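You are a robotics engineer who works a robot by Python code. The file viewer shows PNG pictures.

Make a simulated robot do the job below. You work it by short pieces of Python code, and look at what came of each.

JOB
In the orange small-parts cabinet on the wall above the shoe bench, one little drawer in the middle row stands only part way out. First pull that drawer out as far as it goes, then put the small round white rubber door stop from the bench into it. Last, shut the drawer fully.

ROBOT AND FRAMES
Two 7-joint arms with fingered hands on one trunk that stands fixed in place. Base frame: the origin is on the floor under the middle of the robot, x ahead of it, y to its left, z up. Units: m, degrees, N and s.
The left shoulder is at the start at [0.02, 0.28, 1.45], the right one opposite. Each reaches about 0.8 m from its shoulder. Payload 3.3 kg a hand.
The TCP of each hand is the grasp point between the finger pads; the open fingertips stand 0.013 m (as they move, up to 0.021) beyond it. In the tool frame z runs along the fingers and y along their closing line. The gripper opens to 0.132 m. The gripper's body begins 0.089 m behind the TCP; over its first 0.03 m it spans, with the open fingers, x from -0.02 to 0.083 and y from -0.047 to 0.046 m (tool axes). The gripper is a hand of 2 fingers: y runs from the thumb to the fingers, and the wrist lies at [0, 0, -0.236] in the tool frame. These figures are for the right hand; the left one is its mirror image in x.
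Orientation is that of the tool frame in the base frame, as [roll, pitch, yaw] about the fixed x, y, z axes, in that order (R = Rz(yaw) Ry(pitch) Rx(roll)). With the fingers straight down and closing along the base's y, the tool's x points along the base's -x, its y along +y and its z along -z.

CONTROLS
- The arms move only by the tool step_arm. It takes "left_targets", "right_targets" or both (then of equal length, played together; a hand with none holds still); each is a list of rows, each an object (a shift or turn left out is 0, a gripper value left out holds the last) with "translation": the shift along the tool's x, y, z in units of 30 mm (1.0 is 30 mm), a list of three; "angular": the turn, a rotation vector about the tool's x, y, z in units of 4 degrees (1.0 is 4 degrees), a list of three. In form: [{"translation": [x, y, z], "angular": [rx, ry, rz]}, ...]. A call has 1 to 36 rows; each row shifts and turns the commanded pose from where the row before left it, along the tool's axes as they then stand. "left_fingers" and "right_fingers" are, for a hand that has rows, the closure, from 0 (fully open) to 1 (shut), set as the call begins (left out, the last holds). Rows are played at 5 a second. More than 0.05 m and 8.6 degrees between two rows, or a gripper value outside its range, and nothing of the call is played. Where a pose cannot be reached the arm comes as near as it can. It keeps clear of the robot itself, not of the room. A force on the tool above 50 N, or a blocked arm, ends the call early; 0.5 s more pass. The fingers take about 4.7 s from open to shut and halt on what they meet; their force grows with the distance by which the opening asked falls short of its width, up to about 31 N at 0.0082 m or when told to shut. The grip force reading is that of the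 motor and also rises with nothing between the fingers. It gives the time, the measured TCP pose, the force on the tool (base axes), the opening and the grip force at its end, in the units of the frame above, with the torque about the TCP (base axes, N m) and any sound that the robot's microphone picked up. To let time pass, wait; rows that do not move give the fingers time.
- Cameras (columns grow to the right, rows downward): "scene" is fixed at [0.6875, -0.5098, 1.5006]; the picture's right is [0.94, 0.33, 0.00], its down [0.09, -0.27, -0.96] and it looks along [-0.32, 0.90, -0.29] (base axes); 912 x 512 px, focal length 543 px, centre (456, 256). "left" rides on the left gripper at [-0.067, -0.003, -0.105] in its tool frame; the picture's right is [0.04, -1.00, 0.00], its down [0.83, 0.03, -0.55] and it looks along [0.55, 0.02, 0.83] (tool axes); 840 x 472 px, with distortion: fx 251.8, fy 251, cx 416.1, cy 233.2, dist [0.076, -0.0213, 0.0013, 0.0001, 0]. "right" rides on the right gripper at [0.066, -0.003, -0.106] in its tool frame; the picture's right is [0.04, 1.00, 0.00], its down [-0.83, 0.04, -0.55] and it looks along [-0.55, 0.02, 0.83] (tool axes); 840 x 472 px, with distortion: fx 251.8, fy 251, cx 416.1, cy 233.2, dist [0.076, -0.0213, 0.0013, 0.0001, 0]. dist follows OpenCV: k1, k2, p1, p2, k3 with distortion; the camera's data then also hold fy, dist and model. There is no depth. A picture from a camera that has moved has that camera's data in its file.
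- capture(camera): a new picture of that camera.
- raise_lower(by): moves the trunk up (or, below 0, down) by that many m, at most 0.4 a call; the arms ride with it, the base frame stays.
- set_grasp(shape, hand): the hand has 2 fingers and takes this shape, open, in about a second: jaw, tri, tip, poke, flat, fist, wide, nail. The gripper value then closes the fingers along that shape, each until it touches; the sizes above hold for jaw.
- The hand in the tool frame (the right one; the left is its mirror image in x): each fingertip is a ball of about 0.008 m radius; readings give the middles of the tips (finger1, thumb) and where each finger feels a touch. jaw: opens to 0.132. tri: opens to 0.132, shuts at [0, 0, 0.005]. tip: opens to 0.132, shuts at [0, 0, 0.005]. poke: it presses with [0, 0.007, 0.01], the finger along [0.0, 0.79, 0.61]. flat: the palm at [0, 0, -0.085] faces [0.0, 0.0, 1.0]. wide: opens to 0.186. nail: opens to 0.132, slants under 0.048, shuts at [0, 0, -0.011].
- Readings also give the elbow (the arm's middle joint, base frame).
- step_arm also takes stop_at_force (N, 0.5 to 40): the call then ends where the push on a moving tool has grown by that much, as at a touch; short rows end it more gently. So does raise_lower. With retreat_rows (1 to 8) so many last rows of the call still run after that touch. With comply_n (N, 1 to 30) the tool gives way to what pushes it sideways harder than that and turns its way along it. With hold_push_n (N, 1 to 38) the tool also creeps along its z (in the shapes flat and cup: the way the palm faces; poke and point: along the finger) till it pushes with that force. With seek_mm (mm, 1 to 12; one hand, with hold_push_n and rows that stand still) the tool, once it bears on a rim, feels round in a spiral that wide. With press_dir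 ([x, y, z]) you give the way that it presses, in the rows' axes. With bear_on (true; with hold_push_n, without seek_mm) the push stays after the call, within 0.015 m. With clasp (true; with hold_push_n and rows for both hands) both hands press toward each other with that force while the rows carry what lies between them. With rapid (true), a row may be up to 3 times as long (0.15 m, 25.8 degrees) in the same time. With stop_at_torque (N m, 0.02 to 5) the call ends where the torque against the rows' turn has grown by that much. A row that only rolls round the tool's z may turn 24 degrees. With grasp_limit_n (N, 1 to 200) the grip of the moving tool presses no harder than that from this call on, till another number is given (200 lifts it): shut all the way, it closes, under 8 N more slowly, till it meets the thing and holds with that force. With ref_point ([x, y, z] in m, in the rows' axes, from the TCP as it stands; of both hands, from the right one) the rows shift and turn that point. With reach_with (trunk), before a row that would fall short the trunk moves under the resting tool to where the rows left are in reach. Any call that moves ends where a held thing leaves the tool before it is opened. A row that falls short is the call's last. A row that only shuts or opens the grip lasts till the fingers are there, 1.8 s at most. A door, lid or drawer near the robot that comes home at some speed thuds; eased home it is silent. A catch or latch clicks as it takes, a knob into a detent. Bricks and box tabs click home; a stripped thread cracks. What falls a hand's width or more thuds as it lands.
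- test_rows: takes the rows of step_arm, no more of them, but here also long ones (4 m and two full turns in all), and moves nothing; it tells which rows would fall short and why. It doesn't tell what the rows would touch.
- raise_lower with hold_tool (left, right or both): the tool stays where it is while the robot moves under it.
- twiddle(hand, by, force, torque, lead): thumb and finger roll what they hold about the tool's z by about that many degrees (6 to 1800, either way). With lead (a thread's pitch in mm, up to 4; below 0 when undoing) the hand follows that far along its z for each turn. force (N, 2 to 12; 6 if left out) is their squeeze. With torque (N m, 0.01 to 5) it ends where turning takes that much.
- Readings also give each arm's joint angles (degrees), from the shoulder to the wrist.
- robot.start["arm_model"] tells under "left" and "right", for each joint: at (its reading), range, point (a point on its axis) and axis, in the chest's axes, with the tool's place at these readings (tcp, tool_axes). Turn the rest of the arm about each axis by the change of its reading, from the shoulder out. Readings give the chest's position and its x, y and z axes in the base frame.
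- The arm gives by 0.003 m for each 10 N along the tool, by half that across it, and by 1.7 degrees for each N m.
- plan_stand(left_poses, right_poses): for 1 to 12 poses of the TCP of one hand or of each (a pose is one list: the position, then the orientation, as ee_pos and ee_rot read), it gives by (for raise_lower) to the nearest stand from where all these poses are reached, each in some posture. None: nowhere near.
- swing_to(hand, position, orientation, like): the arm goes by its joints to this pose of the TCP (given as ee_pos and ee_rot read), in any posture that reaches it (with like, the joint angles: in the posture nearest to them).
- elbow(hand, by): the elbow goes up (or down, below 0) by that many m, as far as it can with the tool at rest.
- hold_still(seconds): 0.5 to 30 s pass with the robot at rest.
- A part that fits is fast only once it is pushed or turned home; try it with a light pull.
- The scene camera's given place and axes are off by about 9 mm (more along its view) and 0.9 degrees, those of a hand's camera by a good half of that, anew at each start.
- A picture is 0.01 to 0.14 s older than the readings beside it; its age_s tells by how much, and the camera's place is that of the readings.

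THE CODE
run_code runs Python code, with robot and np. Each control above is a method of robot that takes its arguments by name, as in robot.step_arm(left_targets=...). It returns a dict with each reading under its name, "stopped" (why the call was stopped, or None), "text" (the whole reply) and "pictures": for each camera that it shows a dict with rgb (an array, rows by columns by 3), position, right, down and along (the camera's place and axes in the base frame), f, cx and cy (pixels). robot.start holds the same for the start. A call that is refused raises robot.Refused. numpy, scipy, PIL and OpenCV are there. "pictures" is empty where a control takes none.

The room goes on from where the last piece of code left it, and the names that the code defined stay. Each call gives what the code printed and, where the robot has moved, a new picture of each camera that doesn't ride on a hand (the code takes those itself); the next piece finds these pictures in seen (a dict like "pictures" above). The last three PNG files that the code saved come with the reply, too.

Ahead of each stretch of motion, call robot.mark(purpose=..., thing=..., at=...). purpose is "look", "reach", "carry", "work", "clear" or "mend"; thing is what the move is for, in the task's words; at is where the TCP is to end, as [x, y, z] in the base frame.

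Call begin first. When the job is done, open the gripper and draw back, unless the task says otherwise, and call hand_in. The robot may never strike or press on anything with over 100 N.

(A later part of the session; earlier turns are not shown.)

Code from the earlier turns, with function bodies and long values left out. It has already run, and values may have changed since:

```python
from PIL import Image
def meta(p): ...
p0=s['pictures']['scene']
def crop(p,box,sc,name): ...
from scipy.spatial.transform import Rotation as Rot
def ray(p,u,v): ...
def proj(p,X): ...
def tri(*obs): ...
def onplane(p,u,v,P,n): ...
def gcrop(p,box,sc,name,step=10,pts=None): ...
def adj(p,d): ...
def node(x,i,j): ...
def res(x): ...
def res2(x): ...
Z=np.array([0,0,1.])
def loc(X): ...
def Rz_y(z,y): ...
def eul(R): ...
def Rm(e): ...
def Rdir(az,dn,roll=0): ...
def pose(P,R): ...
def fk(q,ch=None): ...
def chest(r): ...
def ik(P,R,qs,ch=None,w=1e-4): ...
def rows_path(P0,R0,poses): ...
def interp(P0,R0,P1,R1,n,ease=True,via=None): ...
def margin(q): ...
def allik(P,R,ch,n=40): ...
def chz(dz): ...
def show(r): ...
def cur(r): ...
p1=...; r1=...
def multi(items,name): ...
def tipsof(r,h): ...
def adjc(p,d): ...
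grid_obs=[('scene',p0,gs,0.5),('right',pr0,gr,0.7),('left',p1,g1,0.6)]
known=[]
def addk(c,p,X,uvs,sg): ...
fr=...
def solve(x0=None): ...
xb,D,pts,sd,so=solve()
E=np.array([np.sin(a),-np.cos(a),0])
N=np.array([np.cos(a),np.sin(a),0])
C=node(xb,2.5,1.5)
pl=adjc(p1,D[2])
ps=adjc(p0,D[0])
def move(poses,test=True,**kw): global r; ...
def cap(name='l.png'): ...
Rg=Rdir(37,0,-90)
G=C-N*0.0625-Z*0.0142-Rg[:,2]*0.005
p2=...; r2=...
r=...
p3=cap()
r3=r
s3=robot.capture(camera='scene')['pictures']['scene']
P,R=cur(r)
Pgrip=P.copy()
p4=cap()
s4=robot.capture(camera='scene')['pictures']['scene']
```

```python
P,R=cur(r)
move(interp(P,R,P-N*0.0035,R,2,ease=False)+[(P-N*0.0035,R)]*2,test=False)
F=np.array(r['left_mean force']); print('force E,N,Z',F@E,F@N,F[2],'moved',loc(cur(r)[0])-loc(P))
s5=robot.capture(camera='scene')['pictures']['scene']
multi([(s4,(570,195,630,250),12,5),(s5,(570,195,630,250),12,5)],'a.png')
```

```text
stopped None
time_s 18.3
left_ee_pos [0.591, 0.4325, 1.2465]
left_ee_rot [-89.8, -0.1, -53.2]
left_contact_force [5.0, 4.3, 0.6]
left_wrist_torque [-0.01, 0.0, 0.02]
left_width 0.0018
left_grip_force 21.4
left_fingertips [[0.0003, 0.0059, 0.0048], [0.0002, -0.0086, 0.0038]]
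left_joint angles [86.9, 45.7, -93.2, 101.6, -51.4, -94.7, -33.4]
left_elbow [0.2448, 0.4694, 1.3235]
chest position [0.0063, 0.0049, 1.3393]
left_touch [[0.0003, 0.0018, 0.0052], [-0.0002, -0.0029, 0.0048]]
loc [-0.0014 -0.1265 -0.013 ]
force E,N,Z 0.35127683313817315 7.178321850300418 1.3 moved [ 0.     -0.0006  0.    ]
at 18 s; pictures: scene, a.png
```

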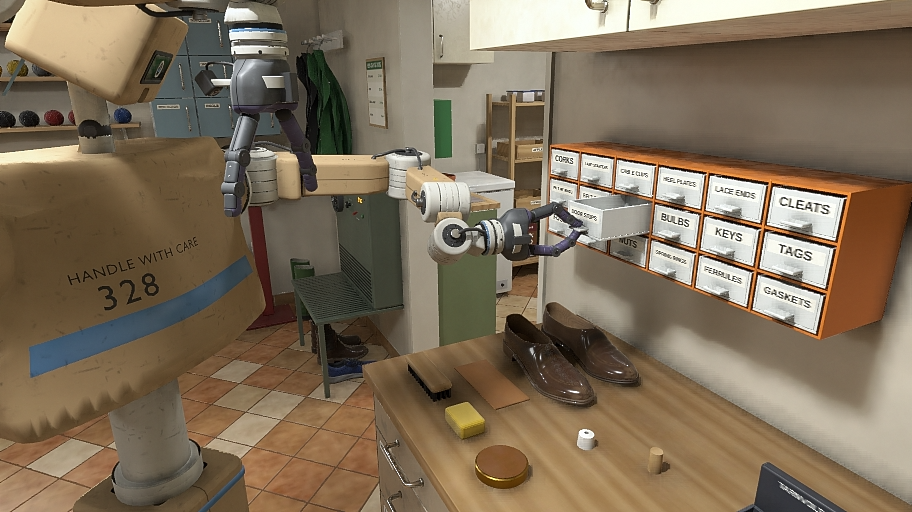

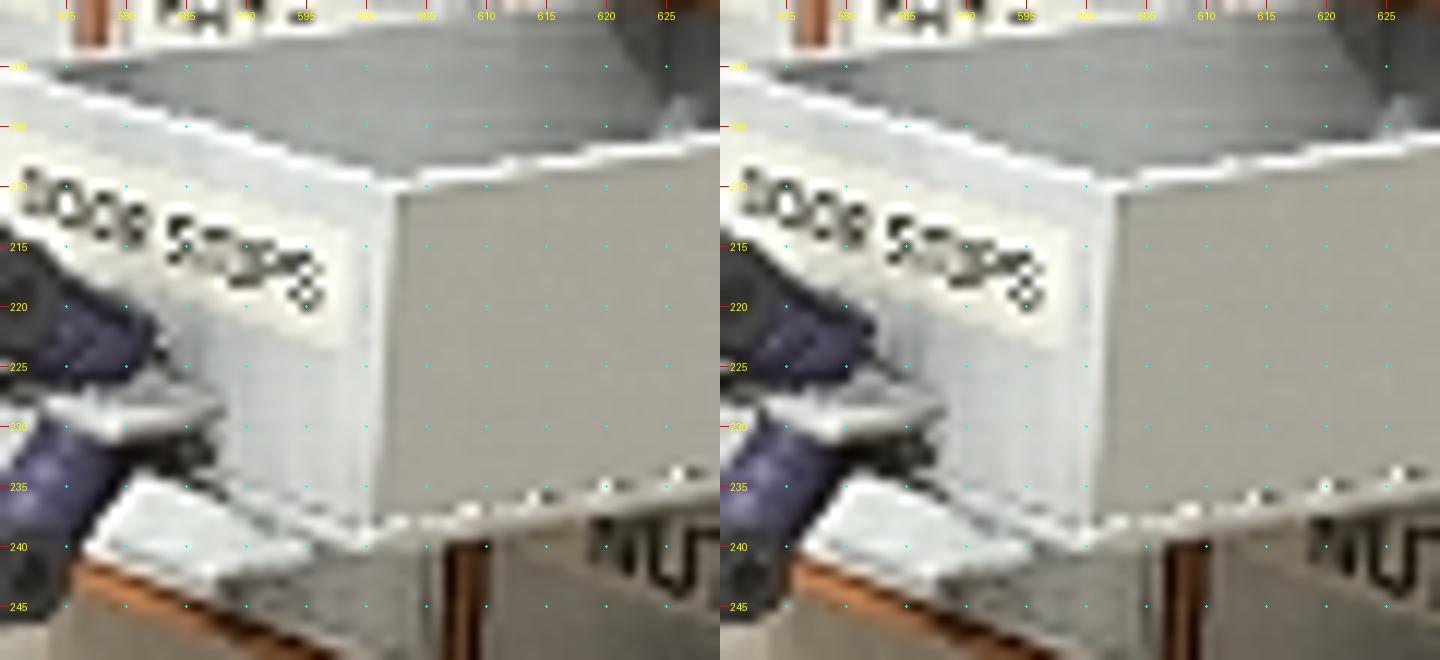

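```python
def totool(p,rr,uv,x):
    P,R=cur(rr); X=onplane(adjc(p,D[2]),uv[0]/2-.25,uv[1]/2-.25,P+R[:,0]*x,R[:,0]); return (R.T@(X-P)).round(4)
for p,rr,mid,dis in [(p1,r1,[(468,579),(1253,552)],[(510,471),(1207,445)]),(p2,r2,[(583,545),(1148,527),(524,565),(1226,552)],[(701,447),(981,446),(663,458),(1024,453)]),(p3,r3,[(627,537),(1111,521)],[(742,443),(944,449)])]:
    print(rr['left_width'],[totool(p,rr,u,-0.011) for u in mid],[totool(p,rr,u,-0.010) for u in dis])
S=pts['stop'].copy()
o,d=ray(ps,585,444); t=np.linalg.norm((S-o)[:2])/np.linalg.norm(d[:2]); print('base',o+t*d)
def cyl(S,rad,h): return [S+[rad*np.cos(a),rad*np.sin(a),-z] for a in np.linspace(0,2*np.pi,16,endpoint=False) for z in(0,h)]
multi([(p1,(30,325,110,390),9,10,proj(pl,cyl(S,.0135,.022))),(p0,(565,420,605,460),15,10,proj(ps,cyl(S,.0135,.022)))],'a.png')
for n,uv in dict(shoe_toe=(585,406),shoe_side=(540,398),tin=(502,472),sponge=(466,428)).items():
    print(n,onplane(ps,*uv,[0,0,0.90],Z).round(3))
from scipy.interpolate import CubicSpline
from scipy.spatial.transform import RotationSpline
def spline(keys):
    ts=[k[0] for k in keys]
    cs=CubicSpline(ts,np.array([k[1] for k in keys]),bc_type='clamped'); rsx=RotationSpline(ts,Rot.from_matrix(np.array([k[2] for k in keys])))
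    return [(cs(t),rsx(t).as_matrix()) for t in range(1,ts[-1]+1)]
def simq(poses,every=3):
    q=np.array(r['left_joint angles'],float)
    for k,(P_,R_) in enumerate(poses):
        q,e=ik(P_,R_,q,chest(r))
        if k%every==every-1 or k==len(poses)-1: print(k+1,loc(P_),q.round(0),round(e,3),fk(q,chest(r))[2][3].round(2))
P,R=cur(r)
Rs=Rdir(12,47); Gs=S-Z*0.007-Rs[:,2]*0.005
Pa=Gs-Rs[:,2]*0.045+Z*0.025
P1=P-N*0.03
path=[(P1,R)]+spline([(0,P1,R),(20,Pa,Rs)])
simq(path+[(Gs,Rs)])
Rp=Rdir(40,47)
print(robot.test_rows(left_targets=rows_path(P,R,path+[(Gs,Rs),(Gs+Z*0.1,Rs),(C-N*0.17+Z*0.06,Rp),(C-N*0.07+Z*0.06,Rp),(C-N*0.06+Z*0.01,Rp)]))['text'])
```

```text
0.1323 [array([-0.011 ,  0.0568, -0.0505]), array([-0.011 , -0.0577, -0.0486])] [array([-0.01  ,  0.0675, -0.02  ]), array([-0.01  , -0.07  , -0.0178])]
0.0187 [array([-0.011 ,  0.0457, -0.0397]), array([-0.011 , -0.0468, -0.0388]), array([-0.011 ,  0.053 , -0.0439]), array([-0.011 , -0.0549, -0.0447])] [array([-0.01  ,  0.0336, -0.0074]), array([-0.01  , -0.0273, -0.0106]), array([-0.01  ,  0.0408, -0.0116]), array([-0.01  , -0.0352, -0.0138])]
0.0024 [array([-0.011 ,  0.0377, -0.0425]), array([-0.011 , -0.039 , -0.0417])] [array([-0.01  ,  0.0241, -0.0122]), array([-0.01  , -0.0177, -0.0172])]
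base [0.64258613 0.29175791 0.90075163]
shoe_toe [0.63 0.41 0.9 ]
shoe_side [0.543 0.411 0.9  ]
tin [0.524 0.181 0.9  ]
sponge [0.433 0.274 0.9  ]
3 [ 0.0019 -0.1582 -0.0206] [ 83.  49. -88. 110. -53. -94. -44.] 0.0 [0.23 0.48 1.31]
6 [ 0.017  -0.166  -0.0552] [  98.   45. -112.  111.  -57.  -83.  -38.] 0.0 [0.25 0.47 1.36]
9 [ 0.0401 -0.1779 -0.1079] [ 111.   33. -141.  109.  -41.  -72.  -42.] 0.0 [0.27 0.43 1.41]
12 [ 0.0664 -0.1915 -0.168 ] [ 107.   28. -147.  103.  -25.  -63.  -64.] 0.0 [0.28 0.41 1.39]
15 [ 0.0911 -0.2042 -0.2244] [ 102.   23. -147.   94.  -23.  -52.  -78.] 0.0 [0.3  0.38 1.37]
18 [ 0.1094 -0.2137 -0.2663] [  99.   17. -147.   85.  -25.  -38.  -88.] 0.0 [0.31 0.36 1.36]
21 [ 0.1166 -0.2174 -0.2827] [  98.   13. -147.   76.  -30.  -23. -100.] 0.0 [0.31 0.33 1.36]
22 [ 0.1332 -0.1916 -0.3406] [  85.    9. -147.   53.  -24.  -16. -106.] 0.0 [0.31 0.31 1.29]
every row is in reach
left fingertips at the last pose, as now bent (base frame): [[0.635, 0.482, 1.265], [0.644, 0.47, 1.266]]
at 18 s; pictures: scene, a.png
```

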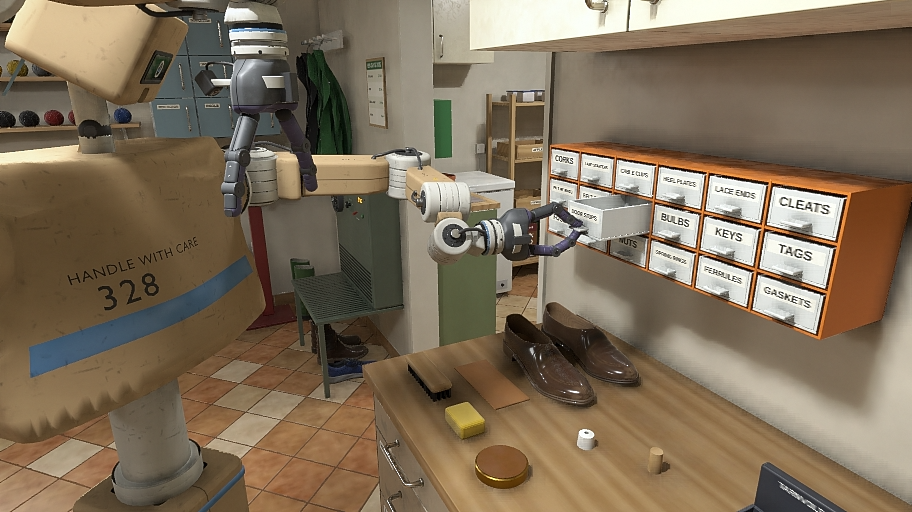

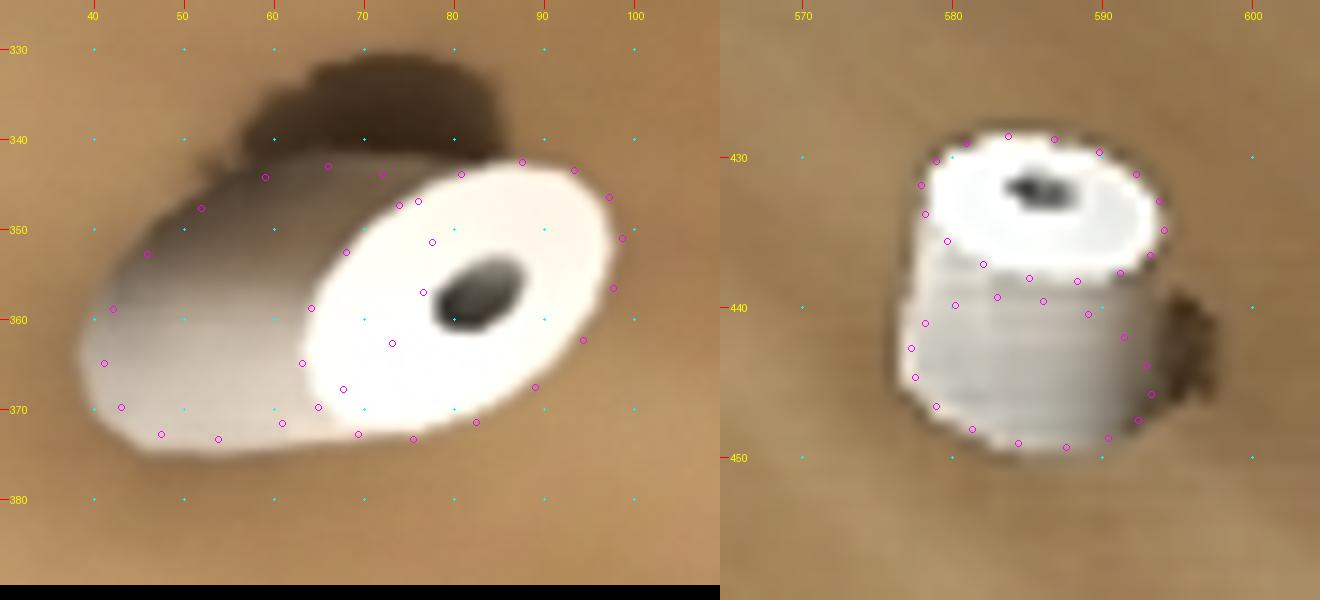

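```python
def fingers(w):
    d=(w-0.0187)/2
    f1=[(0,0.031,-0.093),(0,0.0457+0.75*d,-0.041),(0,0.0336+d,-0.009),(0,0.0167+d,0.007)]
    th=[(0,-0.031,-0.093),(0,-0.0468-0.75*d,-0.040),(0,-0.0273-d,-0.012),(0,-0.0174-d,0.006)]
    out=[]
    for f in(f1,th):
        f=np.array(f)
        for i,(ra,rb) in enumerate([(.012,.012),(.011,.010),(.010,.008)]):
            for u in np.linspace(0,1,7): out.append(np.r_[f[i]+(f[i+1]-f[i])*u,ra+(rb-ra)*u])
    return np.array(out)
body=np.array([[-.075,y,-.10,.016] for y in(-.02,.02)]+[[0,0,-.115,.05],[0,0,-.236,.085]])
boxes=[((-.0475,-.109,-.029),(-.044,0.03,.0258)),((.044,-.109,-.029),(.0475,.03,.0258)),((-.0475,-.109,-.029),(.0475,-.1055,.0258)),
((-.3,0,.03),(.37,.15,.1)),((-.015,-.021,.049),(.015,0,.053)),((-.3,0,-.1),(-.05,.15,.1)),((.05,0,-.1),(.37,.15,.1)),((-.31,-.175,.297),(.6,.15,.9))]
BL=np.array([b[0] for b in boxes]);BH=np.array([b[1] for b in boxes])
M=np.stack([E,N,Z])
def clear(Pl,R,w,full=False):
    sp=np.r_[fingers(w),body]; X=Pl[...,None,:]+sp[:,:3]@(M@R).T
    dd=np.maximum(np.maximum(BL-X[...,None,:],X[...,None,:]-BH),0)
    c=np.linalg.norm(dd,axis=-1)-sp[:,3][:,None]
    return c.min(-2) if full else c.min((-1,-2))
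ee,nn=np.meshgrid(np.arange(-.01,.025,.002),np.arange(-.075,-.025,.002)); zs=np.arange(.04,-.016,-.002)
qn=np.array([100,35,-100,57,-60,-30,-130.])
for az in(45,30,20,10,0):
  for dn in(45,52,58):
    R=Rdir(az,dn); ok=np.ones(ee.shape,bool); best=None
    for z in zs:
        c=clear(np.stack([ee,nn,np.full_like(ee,z)],-1),R,0.034); ok&=c>0.0015
        if not ok.any(): break
        i=np.argmax(np.where(ok,c,-1)); best=(ee.flat[i],nn.flat[i],z)
    if best is None: print(az,dn,None); continue
    q,e=ik(C+np.array(best)@M,R,qn,chest(r)); q2,e2=ik(C+np.array(best)@M+Z*.045-N*.02,R,qn,chest(r))
    print(az,dn,np.round(best,3),q.round(0),round(e,3),q2.round(0),round(e2,3))
```

```text
45 45 [ 0.004 -0.075  0.03 ] [ 113.   17.  -99.   25.  -80.  -23. -133.] 0.0 [ 118.   12. -101.   18.  -84.  -20. -136.] 0.0
45 52 None
45 58 None
30 45 [ 0.006 -0.075  0.03 ] [ 115.   32.  -97.   50.  -76.  -20. -138.] 0.0 [ 121.   29.  -96.   47.  -82.  -19. -137.] 0.0
30 52 None
30 58 None
20 45 [ 0.006 -0.075  0.026] [ 115.   38.  -96.   57.  -72.  -16. -146.] 0.0 [ 121.   36.  -95.   55.  -79.  -15. -145.] 0.0
20 52 None
20 58 None
10 45 [ 0.008 -0.063  0.022] [ 115.   41.  -98.   53.  -66.   -6. -159.] 0.0 [ 120.   39.  -96.   53.  -73.   -7. -159.] 0.0
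10 52 None
10 58 None
0 45 [ 0.01  -0.055  0.018] [ 116.   41. -103.   46.  -61.    7. -171.] 0.0 [ 121.   39. -101.   46.  -68.    6. -171.] 0.0
0 52 None
0 58 None
at 18 s; pictures: none, as the robot has not moved
```

```python
P,R=cur(r)
Rs=Rdir(9,46); Gs=S-Z*0.0075-Rs[:,2]*0.007
Pa=Gs-Rs[:,2]*0.04+Z*0.02
P1=P-N*0.028
robot.mark(purpose='clear',thing='pull tab of the drawer',at=[float(v) for v in P1])
move([(P,R)]*2+interp(P,R,P1,R,3),test=False,left_fingers=0.84)
if r['stopped'] is None:
    P,R=cur(r)
    robot.mark(purpose='reach',thing='white rubber door stop',at=[float(v) for v in Gs])
    via=(P+Pa)/2-N*0.03
    move(interp(P,R,Pa,Rs,20,via=via),left_fingers=0.6,grasp_limit_n=14)
    p6=cap(); r6=r
    gcrop(p6,(340,170,520,310),7,'a.png',10,pts=proj(adjc(p6,D[2]),cyl(S,.0135,.022)+list(tipsof(r,'left'))))
```

```text
stopped None
time_s 21.4
left_ee_pos [0.5685, 0.4099, 1.245]
left_ee_rot [-89.8, 0.0, -53.3]
left_contact_force [0.0, -0.8, 0.4]
left_wrist_torque [-0.01, 0.02, 0.0]
left_width 0.0226
left_grip_force 0.1
left_fingertips [[-0.0002, 0.0186, 0.0046], [0.0001, -0.0186, 0.0036]]
left_joint angles [78.2, 46.4, -82.5, 108.0, -48.6, -101.6, -42.2]
left_elbow [0.2391, 0.4721, 1.2969]
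chest position [0.0038, 0.0027, 1.34]
loc [-0.0012 -0.1584 -0.0145]
stopped None
time_s 26.4
left_ee_pos [0.6104, 0.2857, 0.9697]
left_ee_rot [-179.7, 43.8, -170.4]
left_contact_force [0.1, 0.9, 0.3]
left_wrist_torque [-0.01, 0.01, -0.01]
left_width 0.0536
left_grip_force 0.0
left_fingertips [[0.0, 0.0352, 0.0052], [0.0003, -0.0349, 0.0045]]
left_joint angles [89.6, 24.3, -126.8, 76.2, -32.5, -31.4, -120.7]
left_elbow [0.2949, 0.377, 1.3229]
chest position [0.0051, 0.0017, 1.3391]
loc [ 0.1164 -0.2162 -0.2898]
at 26 s; pictures: scene, l.png, a.png
```

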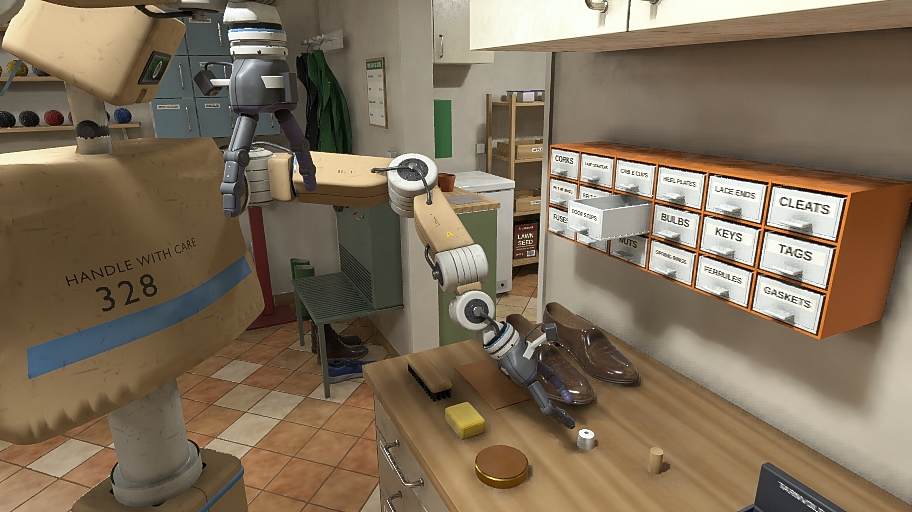

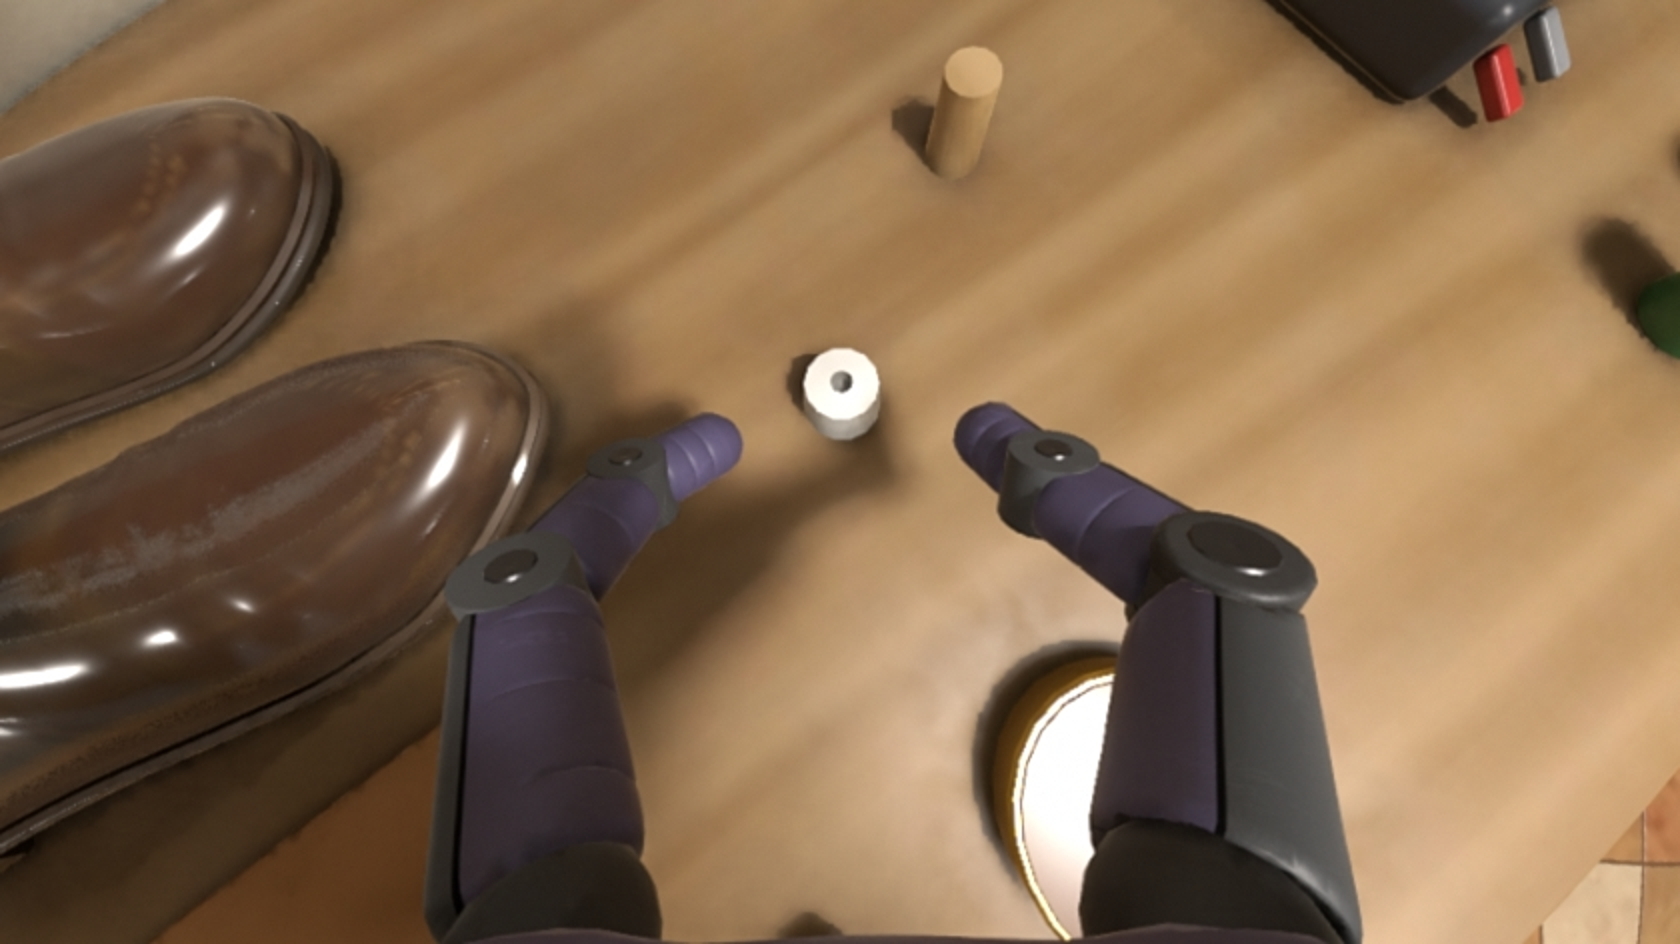

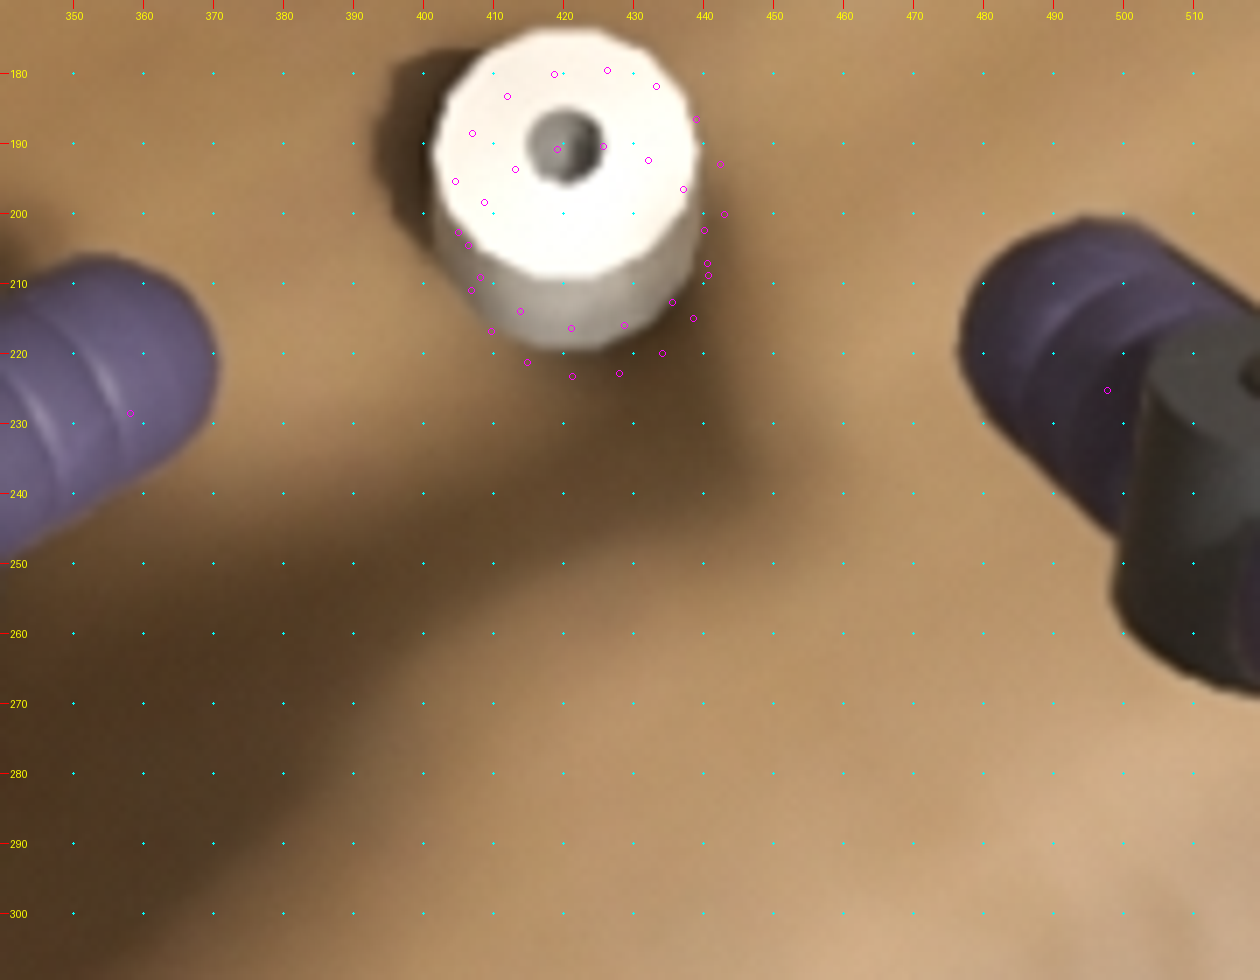

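```python
h=lambda d:{k:(v[0]/2-.25,v[1]/2-.25) for k,v in d.items()}
g2=h({(2,3):(563,139),(2,2):(774,133),(2,1):(986,122),(2,0):(1207,107),(3,3):(658,416),(3,0):(1094,401),(4,3):(703,560),(4,2):(813,557),(4,1):(924,553),(5,3):(735,652),(5,2):(823,650),(5,1):(912,647),(5,0):(1005,643)})
g3=h({(2,3):(528,160),(2,2):(772,153),(2,1):(1017,140),(2,0):(1276,121),(3,3):(645,453),(3,0):(1125,437),(4,2):(816,596),(4,1):(936,592),(5,2):(828,686),(5,1):(921,683)})
g4=h({(2,3):(602,123),(2,2):(785,117),(2,1):(971,106),(2,0):(1163,93),(3,3):(676,379),(3,0):(1072,364),(5,2):(826,609),(5,1):(909,606)})
grid_obs+= [('left',p2,g2,1.2),('left',p3,g3,1.2),('left',p4,g4,1.2)]
known[:]=[k if not(k[0] in('left','right')) else k[:4]+(4.,) for k in known]
addk('left',p2,tipsof(r2,'left'),[(390,221),(458.3,218.5)],1.2)
addk('left',p6,tipsof(r6,'left'),[(355,221.7),(493.3,217)],1.2)
fr['stop'].append(('left',p6,(420.3,191.5),.6)); fr['cork'].append(('left',p6,(486.2,35.5),1.))
xb,D,pts,sd,so=solve()
Cold=C.copy()
a=xb[3]; E=np.array([np.sin(a),-np.cos(a),0]); N=np.array([np.cos(a),np.sin(a),0]); C=node(xb,2.5,1.5); M=np.stack([E,N,Z]); print('C',C,C-Cold)
for i,(k,v) in enumerate(pts.items()): print(k,v.round(4),loc(v),sd[24+3*i:27+3*i].round(4))
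ps=adjc(p0,D[0]); q6=adjc(p6,D[2])
print(proj(q6,[pts['stop']]+list(tipsof(r6,'left'))))
S6=onplane(q6,420.3,191.5,pts['stop'],Z); print(S6,S6-S)
```

```text
rms 0.9163964319638327 cab [0.4971 0.7034 1.3586 0.7835 0.1046 0.0652] 44.89027165405588 [0.0009 0.0009 0.0005 0.0026 0.0002 0.0002]
[[  2.96   8.76 -15.26  -1.06   0.18   0.86]
 [  1.5   -0.64  11.68  -0.12   0.12   0.31]
 [ -4.17   2.76   1.62   0.18  -0.06  -0.19]]
C [0.68161076 0.51815233 1.26077879] [-9.97460041e-05 -2.49367033e-03  1.24802914e-03]
stop [0.6439 0.2921 0.9231] [ 0.1335 -0.1863 -0.3377] [0.0008 0.0006 0.0013]
cork [0.7549 0.2606 0.9374] [ 0.2342 -0.1299 -0.3233] [0.0012 0.0013 0.0012]
dTL [0.6126 0.5156 1.2873] [-0.0469 -0.0507  0.0265] [0.0014 0.001  0.0007]
dTR [0.68   0.4491 1.2868] [ 0.0478 -0.0498  0.026 ] [0.001  0.0009 0.0007]
dBR [0.6802 0.4493 1.2323] [ 0.0478 -0.0496 -0.0285] [0.0011 0.0009 0.0007]
tabR [0.6425 0.4571 1.249 ] [ 0.0157 -0.0708 -0.0117] [0.0018 0.0009 0.0008]
[[420.69630529 191.75138622]
 [354.41852794 222.14909873]
 [493.87874497 218.66387202]]
[0.64401442 0.29240729 0.92308328] [0.00099821 0.00062231 0.00079587]
at 26 s; pictures: none, as the robot has not moved
```

```python
S=S6; Gs=S-Z*0.008-Rs[:,2]*0.0045
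robot.mark(purpose='reach',thing='white rubber door stop',at=[float(v) for v in Gs])
P,R=cur(r)
move(interp(P,R,Gs,Rs,8,via=Gs+Z*0.025-Rs[:,2]*0.005),left_fingers=0.66)
if r['stopped'] is None and np.linalg.norm(cur(r)[0]-Gs)<0.003:
    r=robot.step_arm(left_targets=[{},{}],left_fingers=1.0,grasp_limit_n=12); show(r)
print(cur(r)[0]-Gs)
p7=cap(); r7=r
s7=robot.capture(camera='scene')['pictures']['scene']; gcrop(s7,(530,385,630,465),10,'a.png',10)
```

```text
stopped None
time_s 28.5
left_ee_pos [0.6421, 0.2921, 0.917]
left_ee_rot [179.6, 44.0, -171.4]
left_contact_force [-0.4, 1.1, -0.6]
left_wrist_torque [0.06, 0.01, 0.01]
left_width 0.0442
left_grip_force 0.0
left_fingertips [[-0.0003, 0.03, 0.0041], [-0.0001, -0.0312, 0.0049]]
left_joint angles [78.9, 17.7, -126.2, 54.4, -24.1, -23.4, -129.3]
left_elbow [0.2978, 0.3468, 1.2702]
chest position [0.005, 0.0031, 1.3403]
loc [ 0.1323 -0.1875 -0.3438]
stopped None
time_s 30.0
left_ee_pos [0.6427, 0.2916, 0.9179]
left_ee_rot [179.6, 44.0, -171.4]
left_contact_force [-0.9, 0.1, 0.1]
left_wrist_torque [-0.02, -0.03, 0.01]
left_width 0.0232
left_grip_force 11.6
left_fingertips [[-0.0005, 0.0199, 0.005], [0.0, -0.0192, 0.0039]]
left_joint angles [78.8, 17.5, -126.2, 54.0, -24.0, -23.2, -129.4]
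left_elbow [0.2964, 0.3484, 1.2697]
chest position [0.005, 0.0032, 1.3403]
left_touch [[-0.0005, 0.015, 0.0048], [-0.0003, -0.013, 0.0038]]
loc [ 0.133  -0.1875 -0.3429]
[ 0.00177306 -0.00031829 -0.00042031]
at 30 s; pictures: scene, l.png, a.png
```

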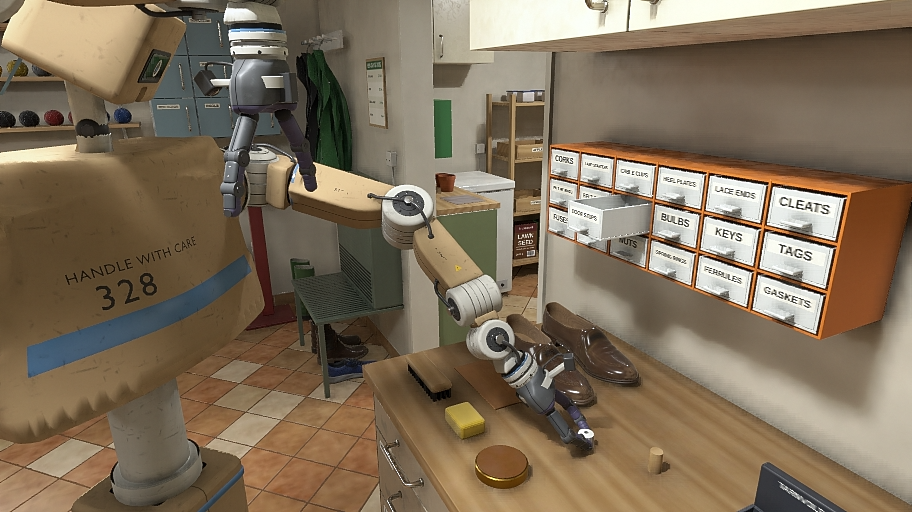

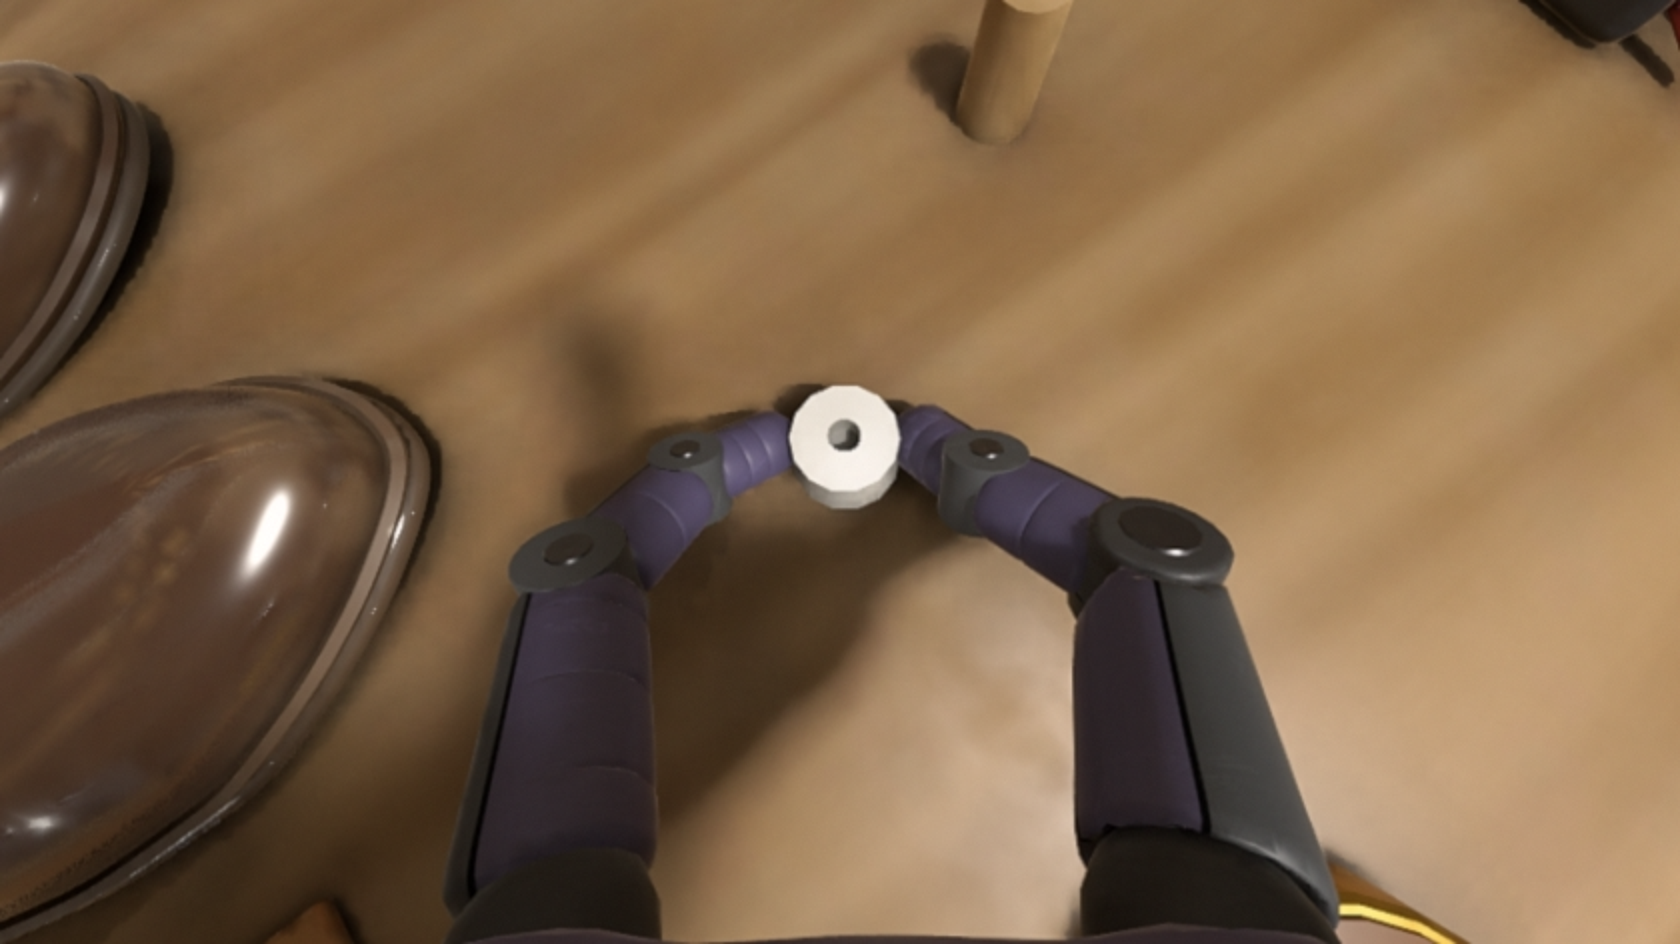

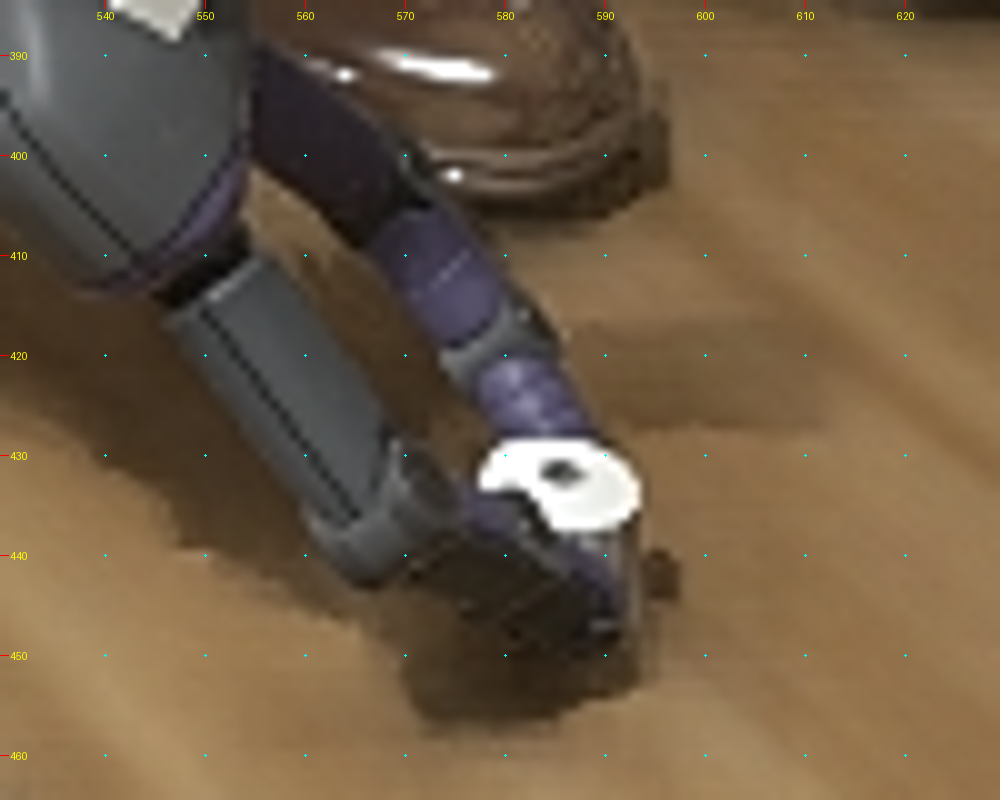

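```python
pl=adjc(p1,D[2])
def line2d(p,uv):
    o,d=ray(p,*uv); return (M@(o-C))[1:],(M@d)[1:]
A=np.zeros((2,2));b=np.zeros(2)
for p,uv in [(ps,(470,49.5)),(ps,(628,31)),(ps,(850,2.5)),(pl,(671,370)),(pl,(838,282))]:
    o,d=line2d(p,uv); d/=np.linalg.norm(d); m=np.eye(2)-np.outer(d,d); A+=m;b+=m@o
edge=np.linalg.solve(A,b); print('cupboard edge N,z',edge)
P,R=cur(r); Rp=Rdir(10,44)
W_=lambda e,n,z:C+np.array([e,n,z])@M
H=W_(0.009,-0.07,0.056)
def bez(Ps,R0,R1,n):
    from scipy.special import comb
    k=len(Ps)-1; u=np.linspace(0,1,400); B=np.stack([comb(k,i)*u**i*(1-u)**(k-i) for i in range(k+1)],1)@np.array(Ps)
    sl=np.r_[0,np.cumsum(np.linalg.norm(np.diff(B,axis=0),axis=1))]; sl/=sl[-1]
    rv=Rot.from_matrix(R0.T@R1).as_rotvec(); out=[]
    for i in range(1,n+1):
        t=i/n; t=0.2*t+0.8*(3*t*t-2*t**3)
        out.append((np.array([np.interp(t,sl,B[:,j]) for j in range(3)]),R0@Rot.from_rotvec(rv*t).as_matrix()))
    return out
path=bez([P,P+Z*0.15,W_(0.06,-0.23,0.04),W_(0.02,-0.19,0.075),H],R,Rp,28)
q=np.array(r['left_joint angles'],float)
for k,(P_,R_) in enumerate(path+[(W_(0.008,-0.063,0.022),Rp)]):
    q,e=ik(P_,R_,q,chest(r)); J=fk(q,chest(r))[2]
    dj=[np.linalg.norm(np.maximum(edge-loc(J[i])[1:],0)) for i in(3,4,5)]
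    if k>12: print(k+1,loc(P_),q.round(0),round(e,3),clear(loc(P_),R_,0.024,True)[:7].min().round(3),np.round(dj,3))
print(robot.test_rows(left_targets=rows_path(P,R,path+[(W_(0.008,-0.063,0.022),Rp)]))['text'])
```

```text
cupboard edge N,z [-0.17377141  0.29899914]
14 [ 0.0894 -0.1996 -0.0913] [ 114.   34. -116.   91.  -58.  -22. -117.] 0.0 0.079 [0.229 0.241 0.276]
15 [ 0.0817 -0.1992 -0.0668] [ 117.   36. -115.   92.  -60.  -20. -117.] 0.0 0.071 [0.225 0.228 0.257]
16 [ 0.0735 -0.1978 -0.0429] [ 120.   37. -115.   93.  -63.  -17. -117.] 0.0 0.063 [0.222 0.217 0.238]
17 [ 0.0647 -0.1949 -0.0197] [ 123.   38. -114.   93.  -65.  -15. -118.] 0.0 0.06 [0.22  0.206 0.22 ]
18 [ 0.0556 -0.1899  0.0022] [ 126.   39. -113.   92.  -67.  -12. -120.] 0.0 0.055 [0.219 0.196 0.202]
19 [ 0.0461 -0.1821  0.022 ] [ 128.   40. -113.   90.  -68.  -10. -123.] 0.0 0.048 [0.219 0.186 0.184]
20 [ 0.0367 -0.1706  0.0386] [ 130.   41. -113.   87.  -68.   -8. -127.] 0.0 0.039 [0.219 0.173 0.165]
21 [ 0.0284 -0.1556  0.0503] [ 131.   41. -114.   83.  -68.   -5. -131.] 0.0 0.029 [0.219 0.159 0.146]
22 [ 0.0218 -0.1387  0.0569] [ 131.   41. -114.   78.  -67.   -4. -135.] 0.0 0.022 [0.219 0.144 0.129]
23 [ 0.0171 -0.122   0.0595] [ 131.   41. -115.   74.  -65.   -2. -139.] 0.0 0.021 [0.219 0.129 0.115]
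24 [ 0.0139 -0.1068  0.0598] [ 130.   41. -116.   69.  -64.   -0. -142.] 0.0 0.022 [0.219 0.116 0.104]
25 [ 0.0118 -0.0938  0.059 ] [ 129.   40. -117.   65.  -62.    2. -145.] 0.0 0.021 [0.219 0.106 0.096]
26 [ 0.0104 -0.0831  0.0579] [ 128.   39. -118.   61.  -61.    3. -147.] 0.0 0.023 [0.219 0.098 0.091]
27 [ 0.0095 -0.0751  0.0568] [ 127.   38. -118.   58.  -60.    4. -148.] 0.0 0.023 [0.219 0.092 0.088]
28 [ 0.009 -0.07   0.056] [ 127.   38. -119.   57.  -60.    5. -149.] 0.0 0.023 [0.22  0.089 0.087]
29 [ 0.008 -0.063  0.022] [ 123.   40. -119.   60.  -56.    2. -148.] 0.0 0.004 [0.219 0.097 0.116]
every row is in reach
left fingertips at the last pose, as now bent (base frame): [[0.641, 0.49, 1.279], [0.647, 0.451, 1.28]]
at 30 s; pictures: scene
```

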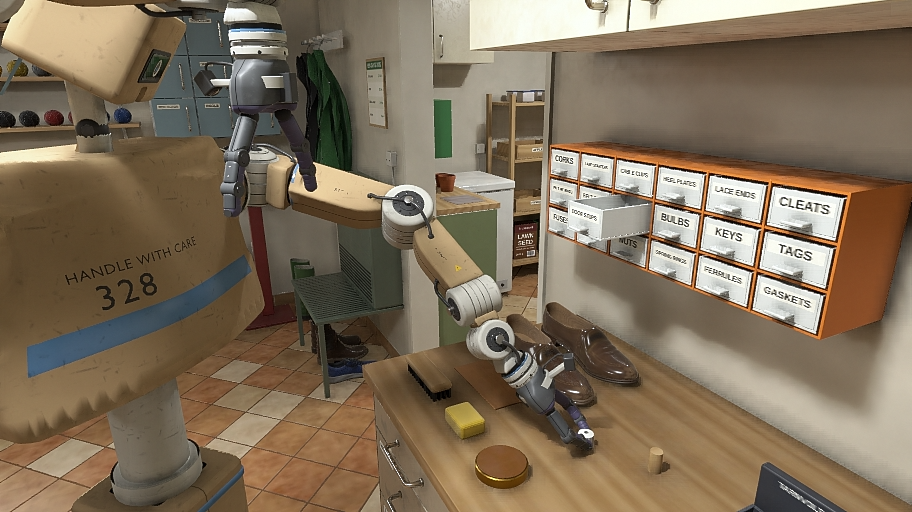

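```python
robot.mark(purpose='carry',thing='white rubber door stop into the drawer',at=[float(v) for v in W_(0.008,-0.063,0.02)])
move(path,test=False)
p8=cap(); r8=r
rim=[W_(e,n,0.026) for e in(-.0475,-.044,.044,.0475) for n in(-.109,-.1055,-.05,0)]
gcrop(p8,(260,100,600,380),4,'b.png',20,pts=proj(adjc(p8,D[2]),rim))
s8=robot.capture(camera='scene')['pictures']['scene']; gcrop(s8,(440,20,700,260),4.5,'a.png',20)
```

```text
stopped None
time_s 36.8
left_ee_pos [0.6375, 0.4635, 1.3177]
left_ee_rot [-179.7, 46.2, -170.0]
left_contact_force [1.2, 0.2, -0.4]
left_wrist_torque [-0.05, -0.01, 0.0]
left_width 0.0231
left_grip_force 12.0
left_fingertips [[-0.0005, 0.0199, 0.005], [0.0, -0.0192, 0.0039]]
left_joint angles [126.0, 39.4, -114.6, 57.8, -61.8, 2.6, -150.9]
left_elbow [0.2234, 0.4443, 1.4719]
chest position [0.0048, 0.0041, 1.3401]
left_touch [[0.0001, 0.0153, 0.0052], [-0.0005, -0.0127, 0.0049]]
loc [ 0.0076 -0.0698  0.0569]
at 37 s; pictures: scene, l.png, b.png, a.png
```

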